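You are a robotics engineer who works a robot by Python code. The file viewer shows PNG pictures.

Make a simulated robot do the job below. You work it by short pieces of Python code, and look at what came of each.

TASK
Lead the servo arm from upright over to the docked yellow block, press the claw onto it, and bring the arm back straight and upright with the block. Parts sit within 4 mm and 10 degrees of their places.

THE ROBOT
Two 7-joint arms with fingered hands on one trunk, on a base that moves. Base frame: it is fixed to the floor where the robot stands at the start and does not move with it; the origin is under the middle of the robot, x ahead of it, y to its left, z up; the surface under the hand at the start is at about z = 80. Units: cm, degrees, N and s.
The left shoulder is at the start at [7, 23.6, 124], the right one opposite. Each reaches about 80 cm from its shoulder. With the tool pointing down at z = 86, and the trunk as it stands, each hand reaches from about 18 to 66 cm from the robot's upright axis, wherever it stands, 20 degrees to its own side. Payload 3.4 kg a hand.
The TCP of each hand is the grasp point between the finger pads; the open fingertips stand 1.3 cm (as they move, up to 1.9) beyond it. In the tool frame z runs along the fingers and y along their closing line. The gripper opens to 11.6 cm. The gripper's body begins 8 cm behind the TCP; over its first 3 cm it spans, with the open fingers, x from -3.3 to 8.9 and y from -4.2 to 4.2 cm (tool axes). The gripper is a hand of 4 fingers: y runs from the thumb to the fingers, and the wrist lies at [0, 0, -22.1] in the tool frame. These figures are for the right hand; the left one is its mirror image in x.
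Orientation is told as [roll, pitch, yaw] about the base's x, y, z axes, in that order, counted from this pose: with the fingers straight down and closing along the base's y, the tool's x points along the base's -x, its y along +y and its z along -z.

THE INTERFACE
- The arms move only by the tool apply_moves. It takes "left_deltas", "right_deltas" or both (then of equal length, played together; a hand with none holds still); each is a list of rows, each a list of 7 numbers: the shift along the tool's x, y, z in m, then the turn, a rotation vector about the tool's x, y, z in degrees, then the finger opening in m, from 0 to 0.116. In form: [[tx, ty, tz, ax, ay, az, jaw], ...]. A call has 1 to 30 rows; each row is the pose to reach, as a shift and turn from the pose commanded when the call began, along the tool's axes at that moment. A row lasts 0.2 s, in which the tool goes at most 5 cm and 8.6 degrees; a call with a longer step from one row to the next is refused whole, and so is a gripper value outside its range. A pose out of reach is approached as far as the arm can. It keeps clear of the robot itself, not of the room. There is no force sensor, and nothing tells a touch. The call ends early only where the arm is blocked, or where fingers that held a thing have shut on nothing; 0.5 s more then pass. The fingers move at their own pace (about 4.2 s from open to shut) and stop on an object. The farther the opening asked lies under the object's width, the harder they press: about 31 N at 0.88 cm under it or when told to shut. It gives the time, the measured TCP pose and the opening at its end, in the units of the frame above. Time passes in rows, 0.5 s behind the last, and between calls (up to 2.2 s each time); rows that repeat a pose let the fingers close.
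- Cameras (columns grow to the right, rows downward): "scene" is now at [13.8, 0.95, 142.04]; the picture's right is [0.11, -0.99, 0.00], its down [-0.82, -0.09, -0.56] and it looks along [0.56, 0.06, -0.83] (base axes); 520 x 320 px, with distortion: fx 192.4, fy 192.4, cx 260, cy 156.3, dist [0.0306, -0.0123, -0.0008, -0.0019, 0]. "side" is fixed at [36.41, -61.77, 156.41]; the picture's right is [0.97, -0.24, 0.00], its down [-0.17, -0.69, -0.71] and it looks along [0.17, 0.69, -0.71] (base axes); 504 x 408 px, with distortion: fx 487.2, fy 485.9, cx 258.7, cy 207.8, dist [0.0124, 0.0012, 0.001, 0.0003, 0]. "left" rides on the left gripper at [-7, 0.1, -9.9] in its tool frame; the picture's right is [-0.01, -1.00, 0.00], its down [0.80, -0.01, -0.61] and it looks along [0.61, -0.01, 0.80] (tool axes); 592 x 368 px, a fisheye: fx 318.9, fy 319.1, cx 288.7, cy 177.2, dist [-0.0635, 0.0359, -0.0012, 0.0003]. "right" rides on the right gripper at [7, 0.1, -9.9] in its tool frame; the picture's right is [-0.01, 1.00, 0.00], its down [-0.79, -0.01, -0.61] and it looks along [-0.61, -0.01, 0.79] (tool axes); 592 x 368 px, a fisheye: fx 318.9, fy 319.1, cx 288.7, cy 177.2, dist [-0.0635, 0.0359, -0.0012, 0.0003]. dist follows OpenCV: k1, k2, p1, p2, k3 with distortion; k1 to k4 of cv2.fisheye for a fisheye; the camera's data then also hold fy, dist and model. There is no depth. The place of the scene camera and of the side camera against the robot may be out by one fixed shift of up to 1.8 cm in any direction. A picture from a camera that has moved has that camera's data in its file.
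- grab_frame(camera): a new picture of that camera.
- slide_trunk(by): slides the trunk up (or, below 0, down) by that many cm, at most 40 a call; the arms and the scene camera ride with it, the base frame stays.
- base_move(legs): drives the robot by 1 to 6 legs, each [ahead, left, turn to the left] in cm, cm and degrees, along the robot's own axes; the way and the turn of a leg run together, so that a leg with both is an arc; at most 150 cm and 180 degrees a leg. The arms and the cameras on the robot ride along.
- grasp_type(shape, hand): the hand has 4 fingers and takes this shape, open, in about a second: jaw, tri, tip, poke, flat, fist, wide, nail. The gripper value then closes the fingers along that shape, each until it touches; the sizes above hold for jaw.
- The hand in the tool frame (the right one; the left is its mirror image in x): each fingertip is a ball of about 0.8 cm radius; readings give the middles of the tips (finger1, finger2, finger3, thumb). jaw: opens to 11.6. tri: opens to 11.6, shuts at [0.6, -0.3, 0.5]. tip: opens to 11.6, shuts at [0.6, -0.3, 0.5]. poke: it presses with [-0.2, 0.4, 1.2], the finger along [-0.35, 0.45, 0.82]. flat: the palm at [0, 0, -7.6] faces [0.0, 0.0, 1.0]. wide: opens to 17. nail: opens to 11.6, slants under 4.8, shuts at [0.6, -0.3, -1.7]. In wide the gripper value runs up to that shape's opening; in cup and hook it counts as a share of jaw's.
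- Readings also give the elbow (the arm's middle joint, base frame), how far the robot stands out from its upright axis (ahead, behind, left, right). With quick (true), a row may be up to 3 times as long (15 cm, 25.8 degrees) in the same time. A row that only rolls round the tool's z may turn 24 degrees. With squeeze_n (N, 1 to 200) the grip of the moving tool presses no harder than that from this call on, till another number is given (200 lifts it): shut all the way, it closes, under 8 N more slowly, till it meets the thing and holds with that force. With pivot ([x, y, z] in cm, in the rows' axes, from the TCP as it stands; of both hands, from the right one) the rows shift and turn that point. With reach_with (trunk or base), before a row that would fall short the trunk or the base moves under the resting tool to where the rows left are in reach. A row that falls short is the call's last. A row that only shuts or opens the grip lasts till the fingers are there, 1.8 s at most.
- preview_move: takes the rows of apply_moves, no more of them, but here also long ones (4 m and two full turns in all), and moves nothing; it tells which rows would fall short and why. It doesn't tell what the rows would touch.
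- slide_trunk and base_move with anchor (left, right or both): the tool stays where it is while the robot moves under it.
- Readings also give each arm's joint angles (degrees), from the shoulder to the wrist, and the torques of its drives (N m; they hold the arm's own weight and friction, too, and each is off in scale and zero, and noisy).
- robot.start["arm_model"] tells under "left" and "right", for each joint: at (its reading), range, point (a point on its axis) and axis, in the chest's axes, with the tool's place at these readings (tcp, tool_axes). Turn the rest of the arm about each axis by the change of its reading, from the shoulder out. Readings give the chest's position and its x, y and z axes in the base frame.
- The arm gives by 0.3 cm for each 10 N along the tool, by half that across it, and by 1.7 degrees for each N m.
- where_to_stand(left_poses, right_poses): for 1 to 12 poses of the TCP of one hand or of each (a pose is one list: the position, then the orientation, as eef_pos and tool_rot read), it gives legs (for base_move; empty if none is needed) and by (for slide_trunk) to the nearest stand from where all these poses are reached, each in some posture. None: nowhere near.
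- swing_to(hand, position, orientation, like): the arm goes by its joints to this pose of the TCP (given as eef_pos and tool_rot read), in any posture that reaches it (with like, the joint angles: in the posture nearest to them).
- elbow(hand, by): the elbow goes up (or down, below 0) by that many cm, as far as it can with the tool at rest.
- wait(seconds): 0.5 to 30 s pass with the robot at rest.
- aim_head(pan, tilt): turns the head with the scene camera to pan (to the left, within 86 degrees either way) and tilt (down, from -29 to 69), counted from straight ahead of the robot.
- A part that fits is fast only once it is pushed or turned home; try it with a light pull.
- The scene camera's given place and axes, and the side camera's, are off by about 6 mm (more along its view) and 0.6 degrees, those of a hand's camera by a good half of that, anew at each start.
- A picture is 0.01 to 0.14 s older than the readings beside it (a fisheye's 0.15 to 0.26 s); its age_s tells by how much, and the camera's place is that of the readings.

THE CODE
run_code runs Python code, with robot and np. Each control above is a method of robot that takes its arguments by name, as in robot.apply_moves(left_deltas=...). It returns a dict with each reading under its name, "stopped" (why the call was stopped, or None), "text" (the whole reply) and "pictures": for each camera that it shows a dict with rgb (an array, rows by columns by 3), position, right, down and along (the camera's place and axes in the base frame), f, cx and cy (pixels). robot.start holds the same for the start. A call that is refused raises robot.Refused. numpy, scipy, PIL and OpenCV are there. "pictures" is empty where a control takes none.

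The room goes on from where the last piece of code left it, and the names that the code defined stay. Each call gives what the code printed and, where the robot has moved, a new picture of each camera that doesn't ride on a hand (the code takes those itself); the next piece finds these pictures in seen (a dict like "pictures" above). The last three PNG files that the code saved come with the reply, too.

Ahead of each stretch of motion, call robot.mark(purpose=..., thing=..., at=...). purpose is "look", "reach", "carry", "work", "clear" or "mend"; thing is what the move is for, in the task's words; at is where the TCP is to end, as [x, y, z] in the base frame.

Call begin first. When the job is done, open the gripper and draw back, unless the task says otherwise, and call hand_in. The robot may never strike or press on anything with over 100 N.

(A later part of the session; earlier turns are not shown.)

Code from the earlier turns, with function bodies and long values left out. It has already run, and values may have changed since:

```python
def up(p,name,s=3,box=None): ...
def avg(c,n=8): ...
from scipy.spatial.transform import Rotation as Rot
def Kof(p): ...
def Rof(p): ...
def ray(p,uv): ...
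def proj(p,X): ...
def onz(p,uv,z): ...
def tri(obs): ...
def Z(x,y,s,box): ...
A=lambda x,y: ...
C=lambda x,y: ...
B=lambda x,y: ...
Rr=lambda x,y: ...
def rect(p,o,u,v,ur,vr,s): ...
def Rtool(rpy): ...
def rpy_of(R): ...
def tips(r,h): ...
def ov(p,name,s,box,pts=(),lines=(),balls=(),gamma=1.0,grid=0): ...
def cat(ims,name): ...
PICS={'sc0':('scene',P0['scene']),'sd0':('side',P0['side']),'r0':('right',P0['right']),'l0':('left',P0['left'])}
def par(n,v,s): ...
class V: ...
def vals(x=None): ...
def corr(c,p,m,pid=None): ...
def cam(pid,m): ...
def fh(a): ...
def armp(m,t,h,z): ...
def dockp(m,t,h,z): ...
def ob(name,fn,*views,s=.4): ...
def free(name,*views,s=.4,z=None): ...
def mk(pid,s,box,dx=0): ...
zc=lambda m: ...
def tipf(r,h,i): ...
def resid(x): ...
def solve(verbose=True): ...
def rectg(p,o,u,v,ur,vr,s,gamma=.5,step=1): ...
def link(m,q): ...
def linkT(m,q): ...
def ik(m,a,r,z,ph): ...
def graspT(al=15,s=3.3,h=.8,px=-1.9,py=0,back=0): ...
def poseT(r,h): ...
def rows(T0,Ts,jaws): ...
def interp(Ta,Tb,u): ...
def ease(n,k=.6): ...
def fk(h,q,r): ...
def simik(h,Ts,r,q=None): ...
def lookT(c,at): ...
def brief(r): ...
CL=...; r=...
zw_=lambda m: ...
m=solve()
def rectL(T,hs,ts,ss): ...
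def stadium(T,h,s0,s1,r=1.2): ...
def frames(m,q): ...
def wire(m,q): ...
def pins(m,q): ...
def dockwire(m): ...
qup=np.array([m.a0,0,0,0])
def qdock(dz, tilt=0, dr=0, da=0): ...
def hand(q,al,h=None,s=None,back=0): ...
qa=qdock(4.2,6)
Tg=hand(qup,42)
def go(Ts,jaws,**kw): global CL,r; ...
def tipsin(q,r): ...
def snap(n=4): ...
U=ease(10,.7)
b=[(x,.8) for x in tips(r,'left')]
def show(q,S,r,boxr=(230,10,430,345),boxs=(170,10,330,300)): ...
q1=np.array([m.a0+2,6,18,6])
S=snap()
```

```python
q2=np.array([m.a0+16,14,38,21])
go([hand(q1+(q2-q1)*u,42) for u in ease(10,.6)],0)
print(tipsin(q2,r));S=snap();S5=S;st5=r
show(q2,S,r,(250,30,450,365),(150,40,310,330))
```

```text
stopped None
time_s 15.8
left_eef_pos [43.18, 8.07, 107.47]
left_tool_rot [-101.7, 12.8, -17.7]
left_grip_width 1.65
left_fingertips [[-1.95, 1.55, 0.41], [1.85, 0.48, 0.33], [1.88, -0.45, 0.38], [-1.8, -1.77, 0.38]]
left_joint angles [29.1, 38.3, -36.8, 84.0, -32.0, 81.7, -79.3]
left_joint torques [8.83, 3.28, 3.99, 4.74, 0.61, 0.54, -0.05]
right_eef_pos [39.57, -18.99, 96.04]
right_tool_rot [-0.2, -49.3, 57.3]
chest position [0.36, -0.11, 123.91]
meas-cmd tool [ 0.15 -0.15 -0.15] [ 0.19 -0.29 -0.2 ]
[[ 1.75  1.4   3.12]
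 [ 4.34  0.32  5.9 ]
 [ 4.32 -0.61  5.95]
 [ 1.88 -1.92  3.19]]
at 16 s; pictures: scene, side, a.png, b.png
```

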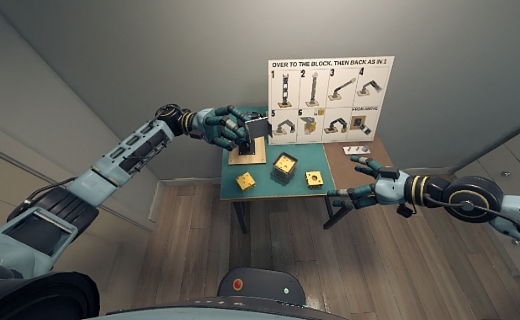

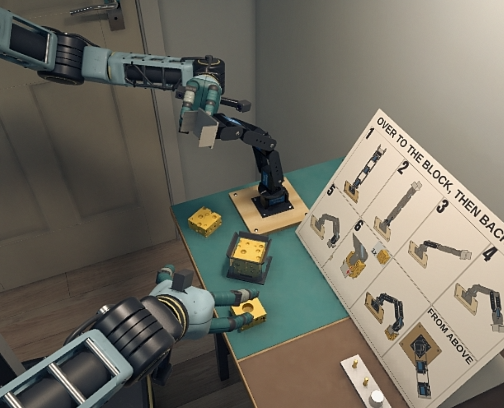

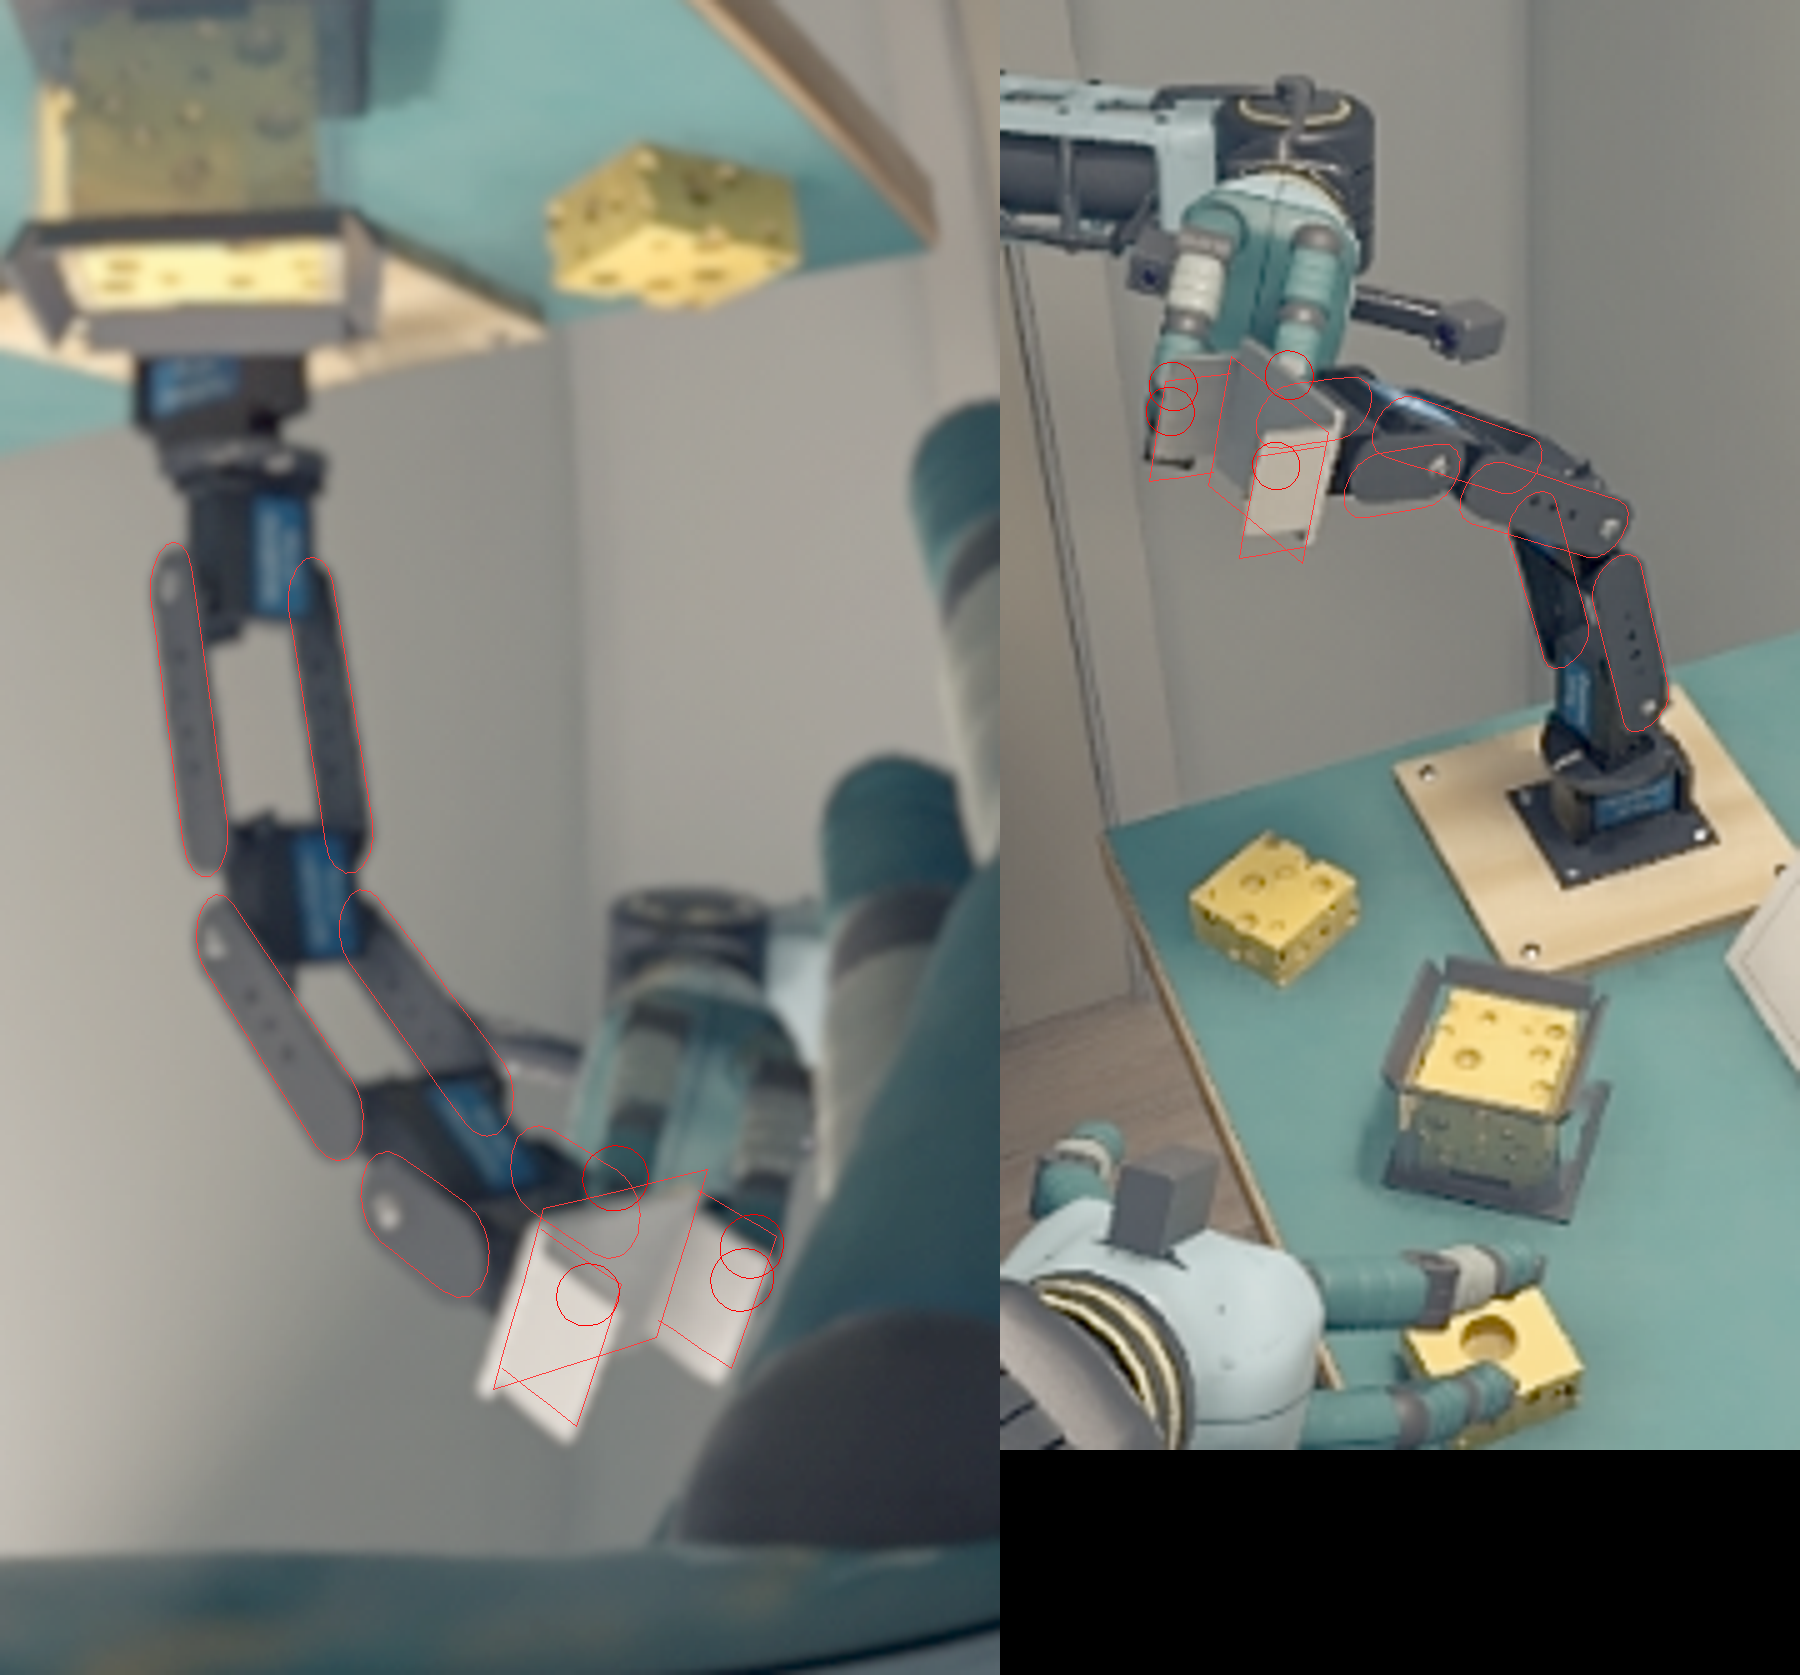

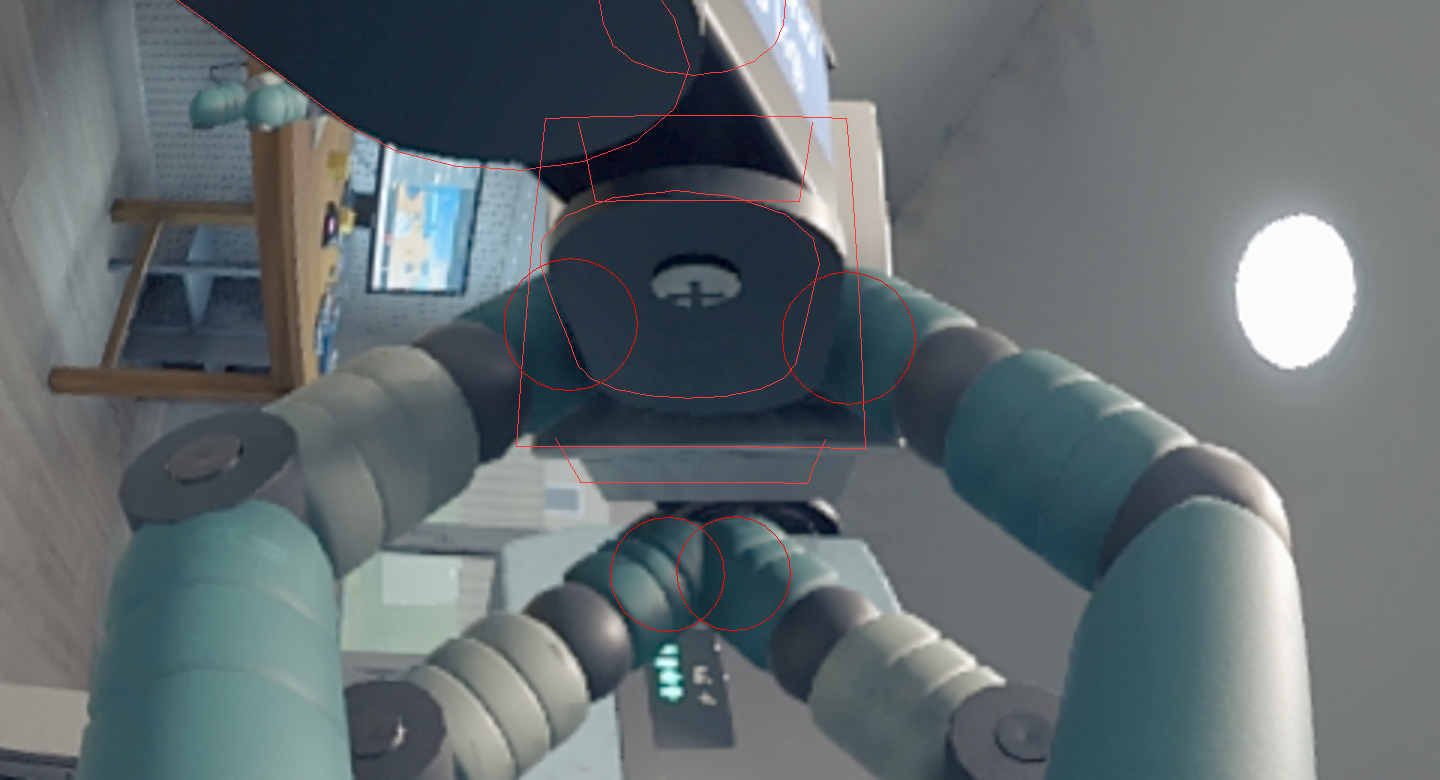

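```python
qa=qdock(4.8,4);qc=np.array([m.ad,26,66,54])
def bez(a,b,c,u): return (1-u)**2*a+2*u*(1-u)*b+u*u*c
def resample(f,n,k=.6):
    us=np.linspace(0,1,201);Ts=[f(u) for u in us]
    d=[0]+[np.hypot(np.linalg.norm(b[:3,3]-a[:3,3]),.2*np.degrees(Rot.from_matrix(a[:3,:3].T@b[:3,:3]).magnitude())) for a,b in zip(Ts,Ts[1:])]
    d=np.cumsum(d);return np.interp(ease(n,k)*d[-1],d,us)
f=lambda u:hand(bez(q2,qc,qa,u),42+9*u*u)
us=resample(f,22);Ts=[f(u) for u in us]
for u in us[1::3]:
    q=bez(q2,qc,qa,u);print(q,(linkT(m,q)@[0,0,m.L3+m.jl,1])[:3])
pv=robot.preview_move(left_deltas=rows(CL,Ts,0))['text'];print(pv)
if 'short' not in pv:
    go(Ts,0);print(tipsin(qa,r));S=snap();S6=S;st6=r
    show(qa,S,r,(210,0,410,260),(170,130,330,330))
```

```text
[207.5   14.74  39.69  23.01] [ 41.54   2.83 107.36]
[212.58  16.59  43.66  27.87] [ 41.47   0.88 105.03]
[219.29  19.34  48.87  34.65] [ 42.1   -1.48 101.71]
[226.64  22.98  54.56  42.82] [43.68 -3.52 97.81]
[233.46  27.43  59.78  51.68] [45.87 -4.58 93.95]
[238.48  32.46  63.55  60.3 ] [47.92 -4.52 90.76]
[240.87  37.41  65.23  67.44] [49.15 -3.88 88.6 ]
every row is in reach
left fingertips at the last pose, as now bent (base frame): [[48.9, -1.1, 92.2], [45.7, -0.6, 90.0], [45.3, -1.5, 90.1], [47.3, -3.9, 92.5]]
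stopped None
time_s 20.8
left_eef_pos [46.63, -1.61, 91.51]
left_tool_rot [-5.9, -39.1, -25.1]
left_grip_width 1.63
left_fingertips [[-1.96, 1.59, 0.34], [1.85, 0.48, 0.33], [1.88, -0.45, 0.38], [-1.92, -1.73, 0.33]]
left_joint angles [40.3, 29.4, -69.1, 114.6, -157.2, 69.1, -41.1]
left_joint torques [8.54, -1.16, 3.75, 3.46, -0.04, -0.33, -0.06]
right_eef_pos [39.57, -19.04, 95.98]
right_tool_rot [-0.2, -49.3, 57.3]
chest position [0.18, -0.09, 123.99]
meas-cmd tool [-0.02 -0.01 -0.19] [ 0.45 -0.25 -0.36]
[[ 1.66  1.59  2.89]
 [ 4.62  0.45  5.28]
 [ 4.61 -0.48  5.33]
 [ 1.7  -1.73  2.87]]
at 21 s; pictures: scene, side, a.png, b.png
```

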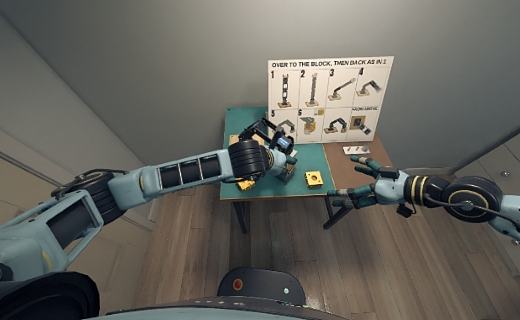

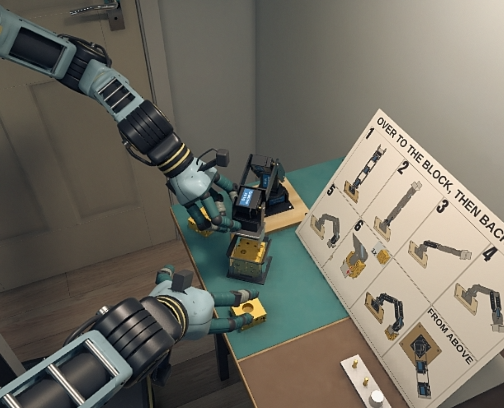

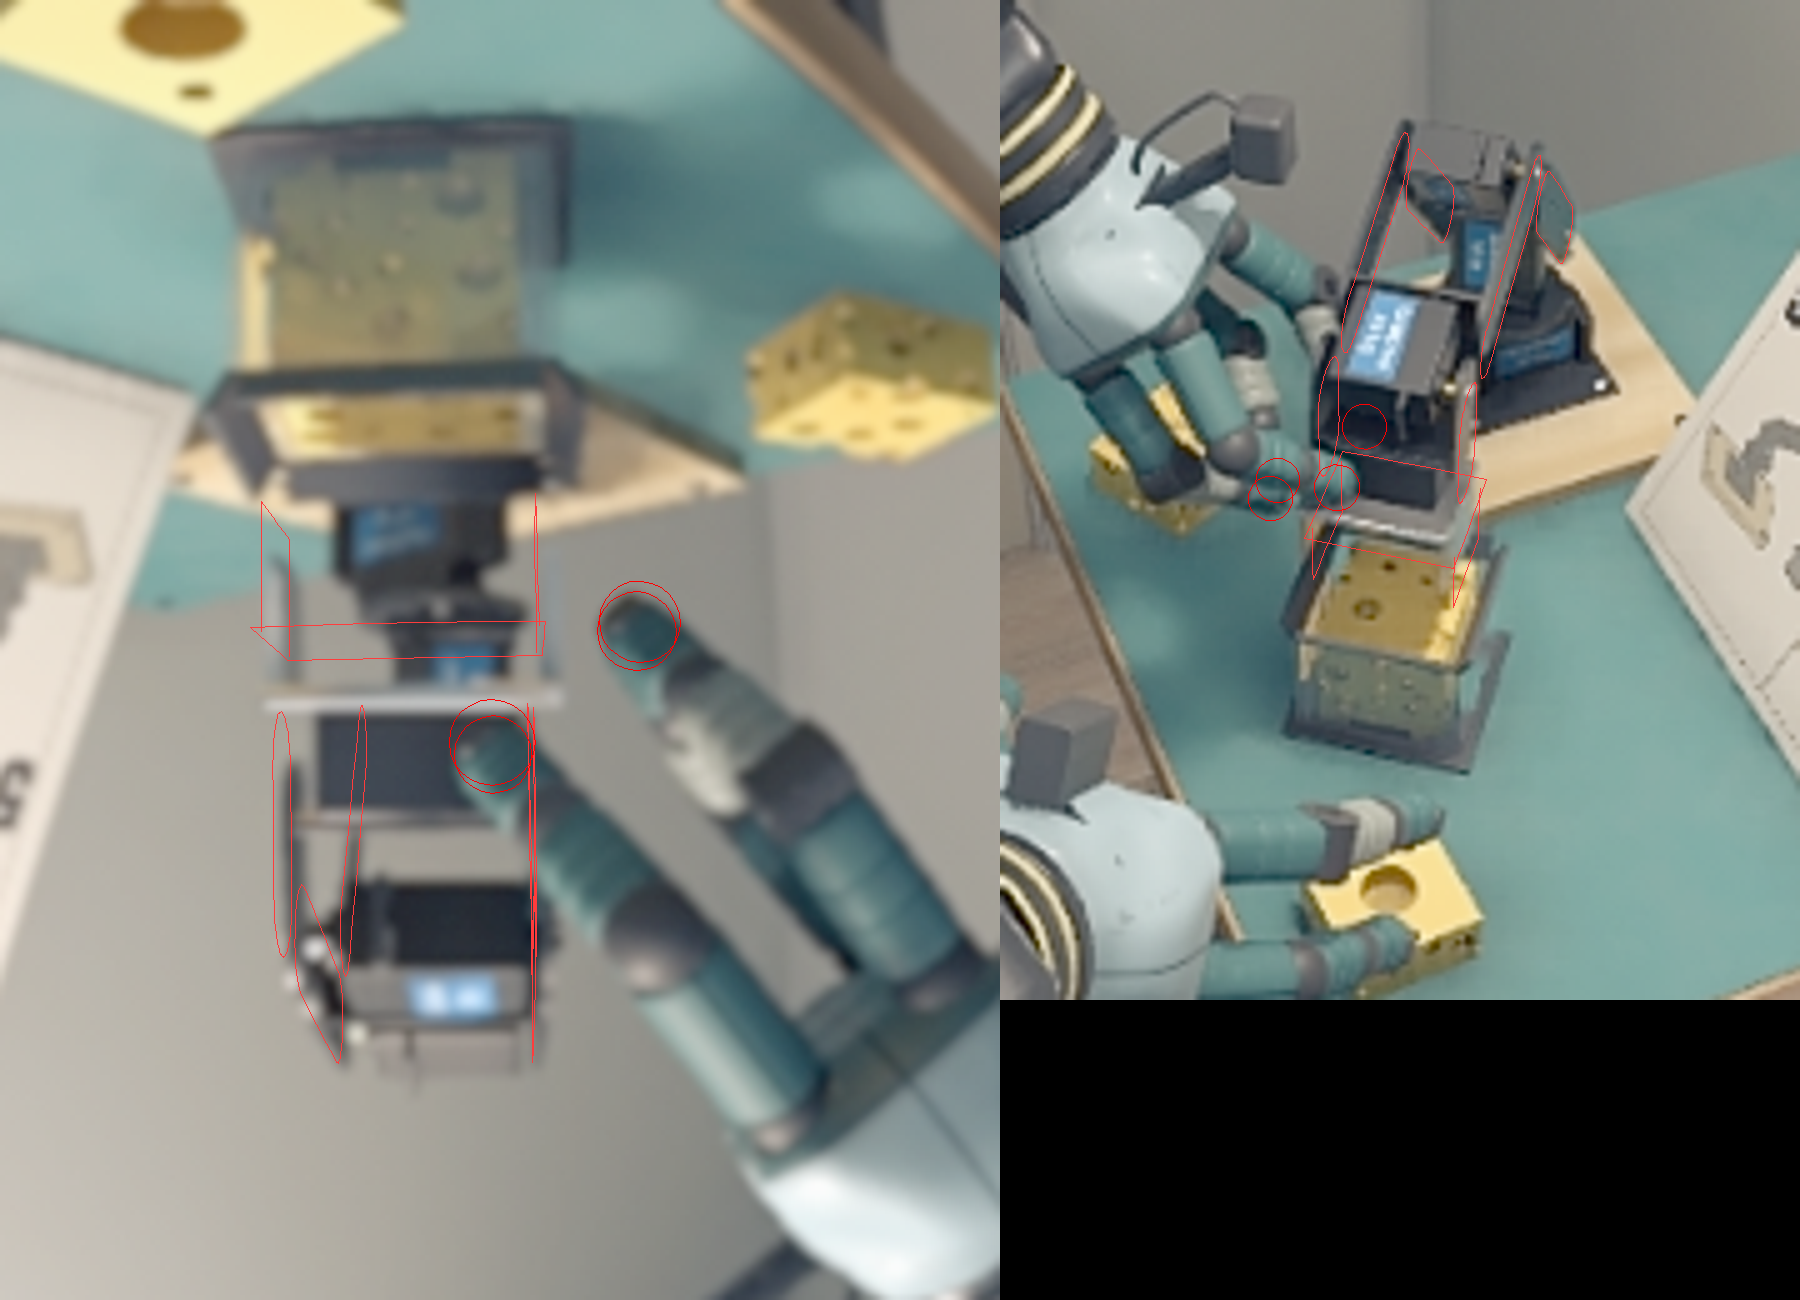

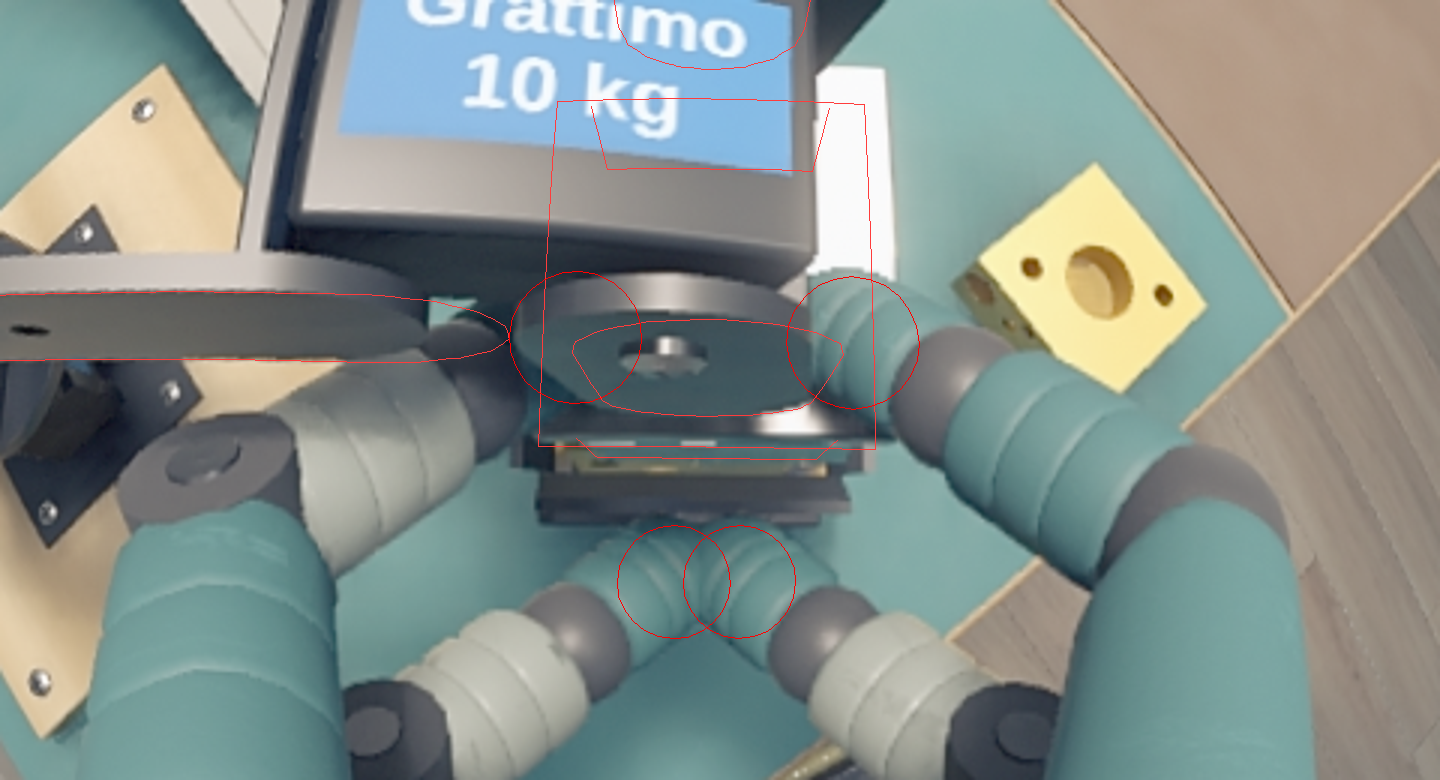

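```python
ov(S['right'],'a.png',11,(240,65,360,225),gamma=.7)
cat([ov(S['side'],None,12,(215,145,295,290),gamma=.6),ov(S['scene'],None,14,(245,110,310,190),gamma=.6)],'b.png')
ov(S['left'],'c.png',8,(190,10,370,190),gamma=.6)
```

```text
at 21 s; pictures: a.png, b.png, c.png
```

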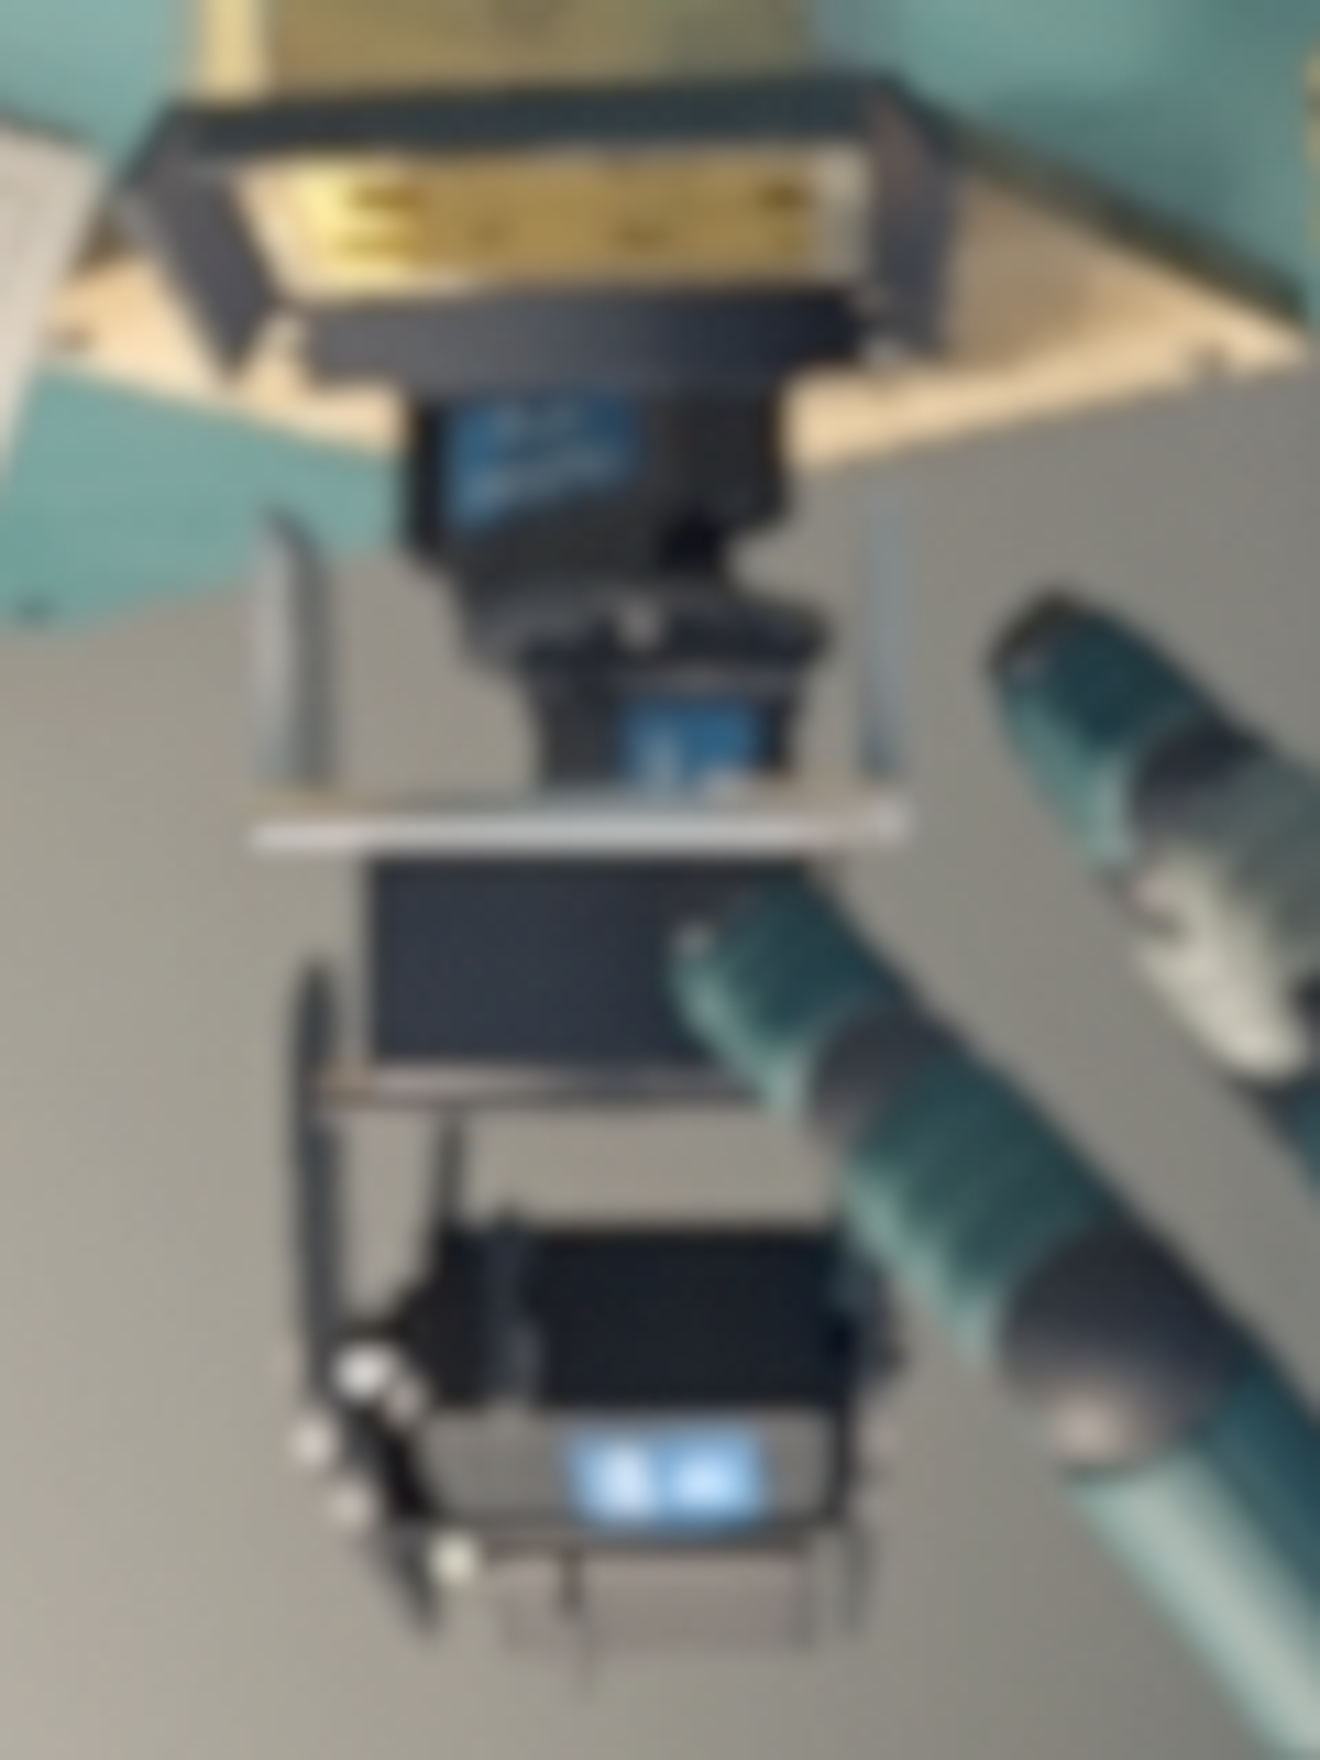

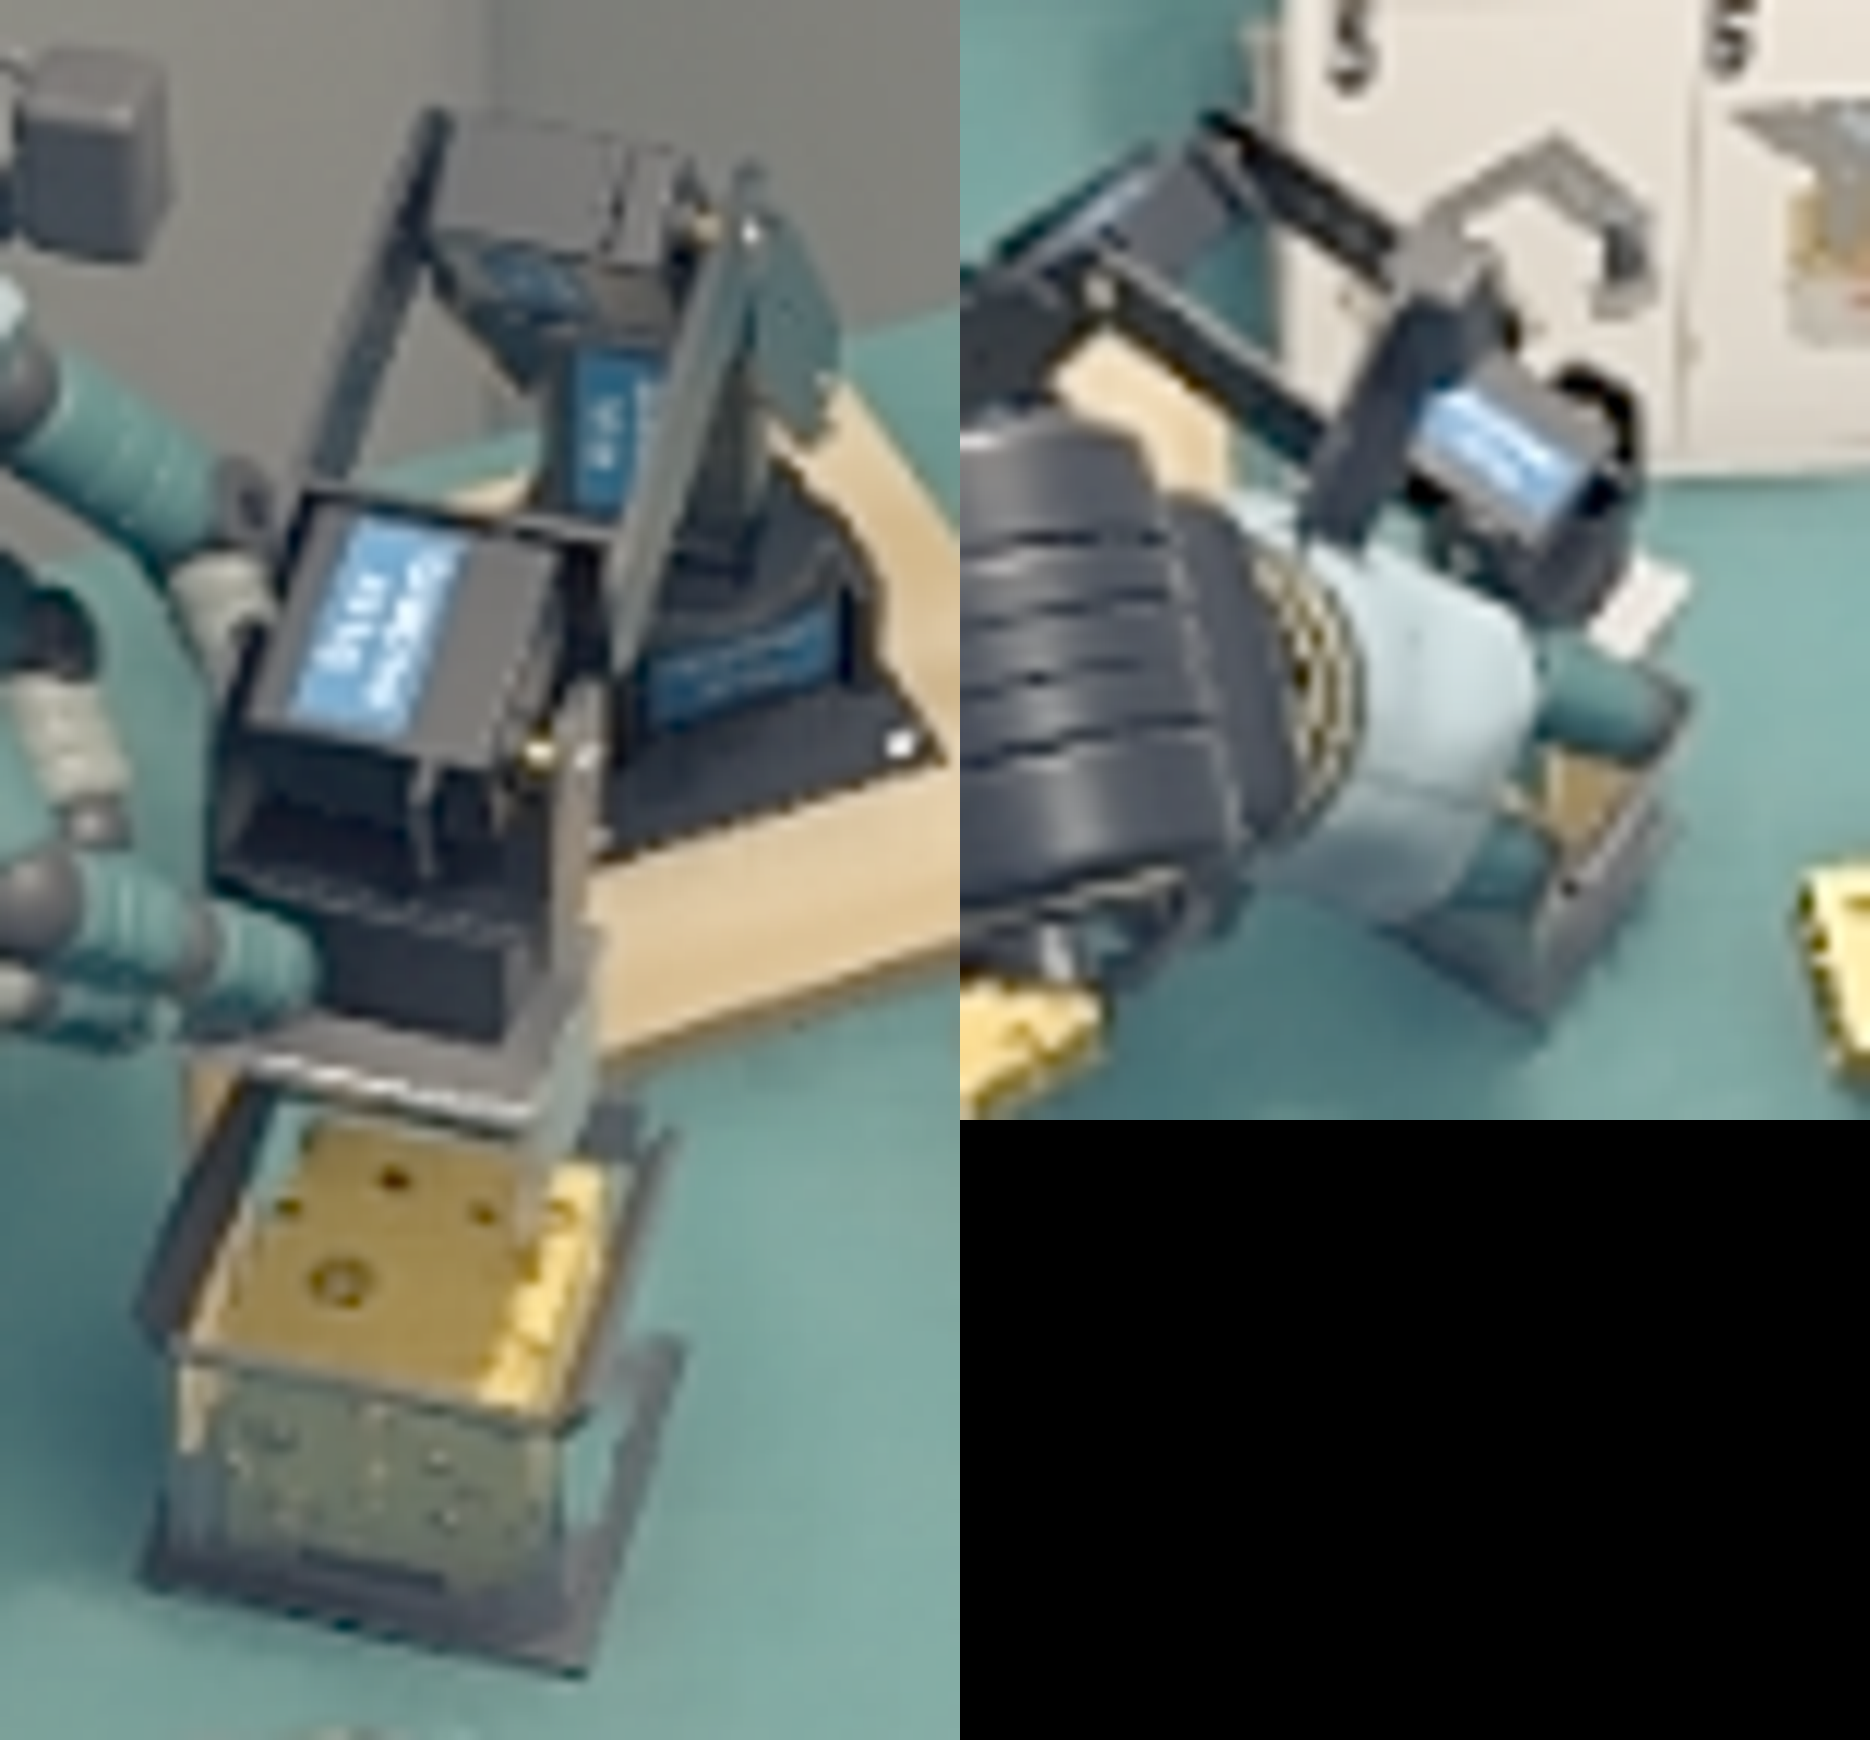

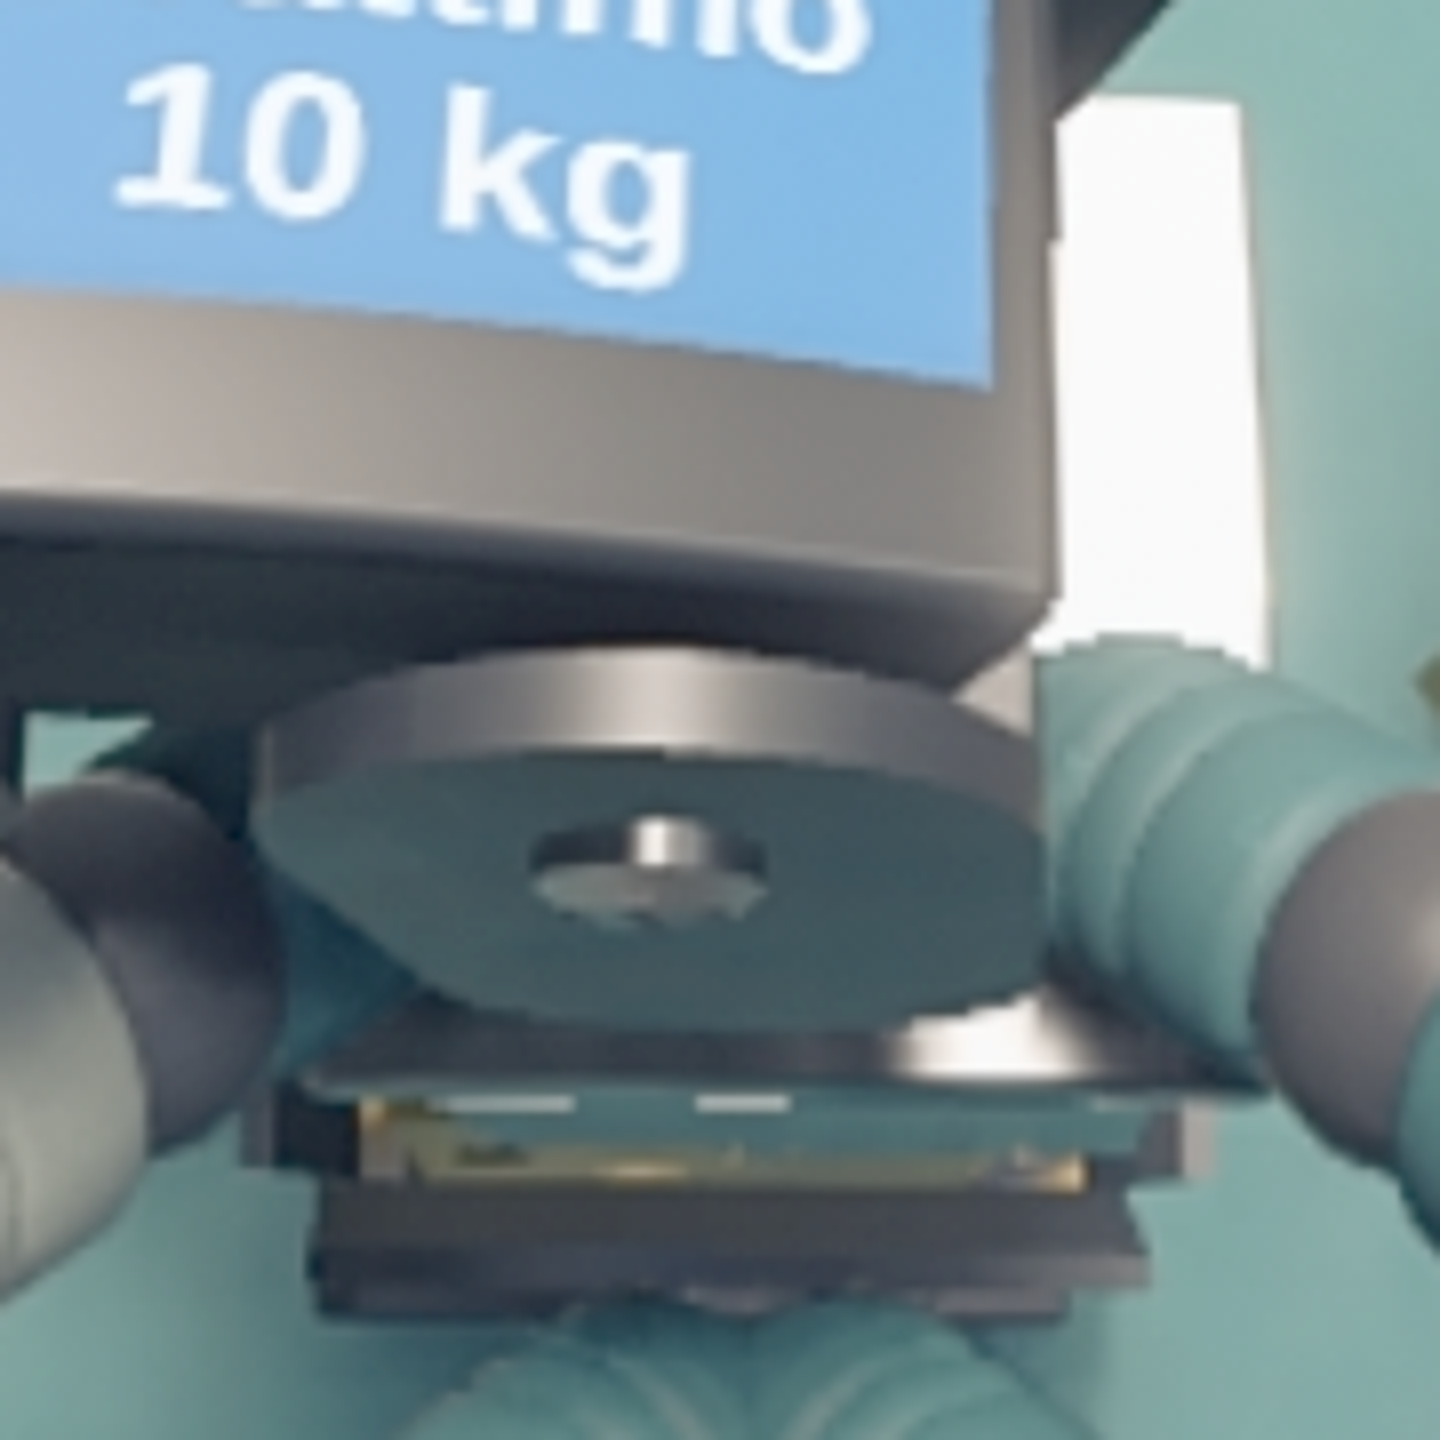

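```python
def addpics(tag):
    for c,k in(('left','l'),('right','r'),('side','sd'),('scene','sc')):
        PICS[k+tag]=(c,robot.grab_frame(camera=c)['pictures'][c])
        if c!='side': par(k+tag+'_t',[0,0,0],.07);par(k+tag+'_r',[0,0,0],.12)
addpics('6');par('q6',qa,20)
def lp(qn,i,fn): return lambda m:(frames(m,getattr(m,qn))[i]@np.r_[fn(m),1.])[:3]
ra=mk('r6',11,(240,65));sb=mk('sd6',12,(215,145));cb=mk('sc6',14,(245,110),960);lc=mk('l6',8,(190,10));lb=mk('l6',3,(50,0))
ob('w pin l',lp('q6',2,lambda m:[m.wl,0,0]),lc(650,893),s=.7)
ob('w pin r',lp('q6',2,lambda m:[-m.wp,0,0]),sb(585,760),s=.7)
ob('e pin r',lp('q6',1,lambda m:[-m.wp,0,0]),sb(751,236),s=.7)
ob('e pin l',lp('q6',1,lambda m:[m.wl,0,0]),cb(1101,291),s=.5)
ob('u fr',lp('q6',2,lambda m:[-m.ch,-m.ct,m.L3-m.pt]),lc(1246,100),ra(247,855),sb(537,1115),cb(1693,578),s=.7)
ob('u fl',lp('q6',2,lambda m:[m.ch,-m.ct,m.L3-m.pt]),lc(1275,1085),ra(915,842),sb(190,1050),s=.8)
ob('u nl',lp('q6',2,lambda m:[m.ch,m.ct,m.L3-m.pt]),lc(298,1080),s=.8)
ob('u nr',lp('q6',2,lambda m:[-m.ch,m.ct,m.L3-m.pt]),sb(608,925),s=1)
ob('jaw fr',lp('q6',2,lambda m:[-m.jh,-m.jt,m.L3+m.jl]),ra(262,505),s=1)
ob('jaw fl',lp('q6',2,lambda m:[m.jh,-m.jt,m.L3+m.jl]),ra(892,495),s=1)
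ob('m fr',lp('q6',2,lambda m:[-m.mh,-m.mt,m.L3-m.pt]),sb(500,1042),s=.7)
ob('scr fr',lambda m:armp(m,-m.hs,-m.hs,m.zp+.05),lb(142,110),ra(70,338),s=.6)
ob('scr nl',lambda m:armp(m,m.hs,m.hs,m.zp+.05),lb(40,683),ra(1212,360),s=.6)
ob('hole',lambda m:m.hole,lb(1099,282));ob('hole2',lambda m:m.hole2,lb(1031,267));ob('hole3',lambda m:m.hole3,lb(1163,295))
ob('tseam',lambda m:np.r_[m.tseam[:2],m.zt],lb(1292,316),s=1)
ob('fl l in',lambda m:dockp(m,-m.flt,m.fh,m.zf),lc(303,1278),s=.8);ob('fl l out',lambda m:dockp(m,m.flt,m.fh,m.zf),lc(1152,1287),s=.8)
ob('fl in l',lambda m:dockp(m,-m.ft,m.flh,m.zf),lc(240,1165),s=1);ob('fl out l',lambda m:dockp(m,m.ft,m.flh,m.zf),lc(1214,1175),s=1)
ob('fl r in',lambda m:dockp(m,-m.flt,-m.fh,m.zf),ra(232,388),s=.8)
ob('k2',lambda m:np.r_[m.k2[:2],m.zk],ra(642,236),s=.5)
m0=m;m=solve();print(m.q6,m.q6[1:].sum(),qa)
print(tipsin(m.q6,r))
def indock(X):
    f,h=fh(m.ad);d=np.array(X)-dockp(m,0,0,m.zk);return np.array([d@h,d@f,d[2]])
for s_ in(0,3.2,m.L3,m.L3+m.jl): print(s_,indock((linkT(m,m.q6)@[0,0,s_,1])[:3]))
S={c:cam(k+'6',m) for c,k in(('left','l'),('right','r'),('side','sd'),('scene','sc'))}
show(m.q6,S,r,(210,0,410,260),(170,130,330,330))
```

```text
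shift=[ 0.3   0.44 -0.5 ]±[0.29 0.32 0.39]
 scene_t=[ 0.16 -0.06 -0.25]±[0.3  0.27 0.39]
 scene_r=[-0.55 -0.07 -0.34]±[0.17 0.15 0.12]
 side_t=[-0.04 -0.03  1.  ]±[0.27 0.27 0.43]
 side_r=[-0.18  0.24 -0.05]±[0.13 0.11 0.09]
 left_t=[0.18 0.21 0.06]±[0.08 0.1  0.08]
 left_r=[-0.41 -0.02  0.04]±[0.19 0.14 0.13]
 right_t=[-0.12 -0.05 -0.33]±[0.09 0.1  0.11]
 right_r=[0.09 0.02 0.07]±[0.13 0.13 0.1 ]
 tipd=0.23±0.09 tipy=-0.03±0.06 bx=57.58±0.07 by=11.21±0.07 a0=189.37±0.18 zt=80.04±0.13 zp=81.35±0.10 hp=6.96±0.05 hs=5.79±0.02 zs=89.81±0.09 L1=10.52±0.07 L2=9.77±0.06 L3=5.05±0.07 wp=2.68±0.04 ct=2.38±0.02 ch=2.70±0.02 jt=1.83±0.03 jh=2.65±0.04 jl=2.55±0.06 bt=2.71±0.11 bh=2.49±0.10 zb=81.69±0.15 Rd=16.73±0.07 ad=241.25±0.13 zk=85.44±0.08 kt=2.49±0.04 kh=2.49±0.04 zf=86.34±0.08 ft=3.37±0.04 fh=3.58±0.03 flt=2.93±0.03 flh=2.82±0.04 dt=3.41±0.05 dh=3.64±0.04 zd=80.56±0.10 r0_t=[-0.05 -0.03  0.09]±[0.06 0.06 0.07]
 r0_r=[-0.04 -0.01  0.05]±[0.1 0.1 0.1]
 r1_t=[ 0.02  0.05 -0.01]±[0.06 0.06 0.06]
 r1_r=[ 0.04  0.02 -0.03]±[0.09 0.09 0.1 ]
 l0_t=[-0.01  0.01 -0.02]±[0.07 0.07 0.07]
 l0_r=[-0.03 -0.08 -0.04]±[0.11 0.12 0.11]
 l1_t=[ 0.02 -0.01 -0.01]±[0.06 0.07 0.07]
 l1_r=[-0.01  0.    0.02]±[0.11 0.11 0.11]
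 sc1_t=[-0.  0. -0.]±[0.07 0.07 0.07]
 sc1_r=[-0. -0. -0.]±[0.12 0.12 0.12]
 pt=0.48±0.07 mt=1.14±0.02 mh=1.83±0.05 wl=2.73±0.04 l6_t=[-0.05  0.01  0.03]±[0.07 0.06 0.07]
 l6_r=[-0.02  0.07  0.02]±[0.11 0.11 0.1 ]
 r6_t=[ 0.01  0.02 -0.01]±[0.06 0.07 0.06]
 r6_r=[ 0.01 -0.01 -0.01]±[0.1  0.1  0.11]
 sc6_t=[0.   0.01 0.  ]±[0.07 0.07 0.07]
 sc6_r=[ 0.02 -0.01 -0.01]±[0.09 0.09 0.12]

cost 63.936997815496554 197
 out bolt fr sd0 [-3.19  0.35]
 out jaw fr sc0 [ 0.12 -2.07]
[240.56  37.16  64.76  68.75] 170.66838908406675 [241.18  39.98  65.35  70.67]
[[ 1.52  1.66  3.6 ]
 [ 4.46  0.72  6.09]
 [ 4.44 -0.2   6.23]
 [ 1.52 -1.65  3.89]]
0 [ 0.19 -0.81 10.74]
3.2 [ 0.2  -0.29  7.58]
5.0454478349680745 [0.2  0.01 5.76]
7.594578962464727 [0.21 0.42 3.25]
at 21 s; pictures: a.png, b.png
```

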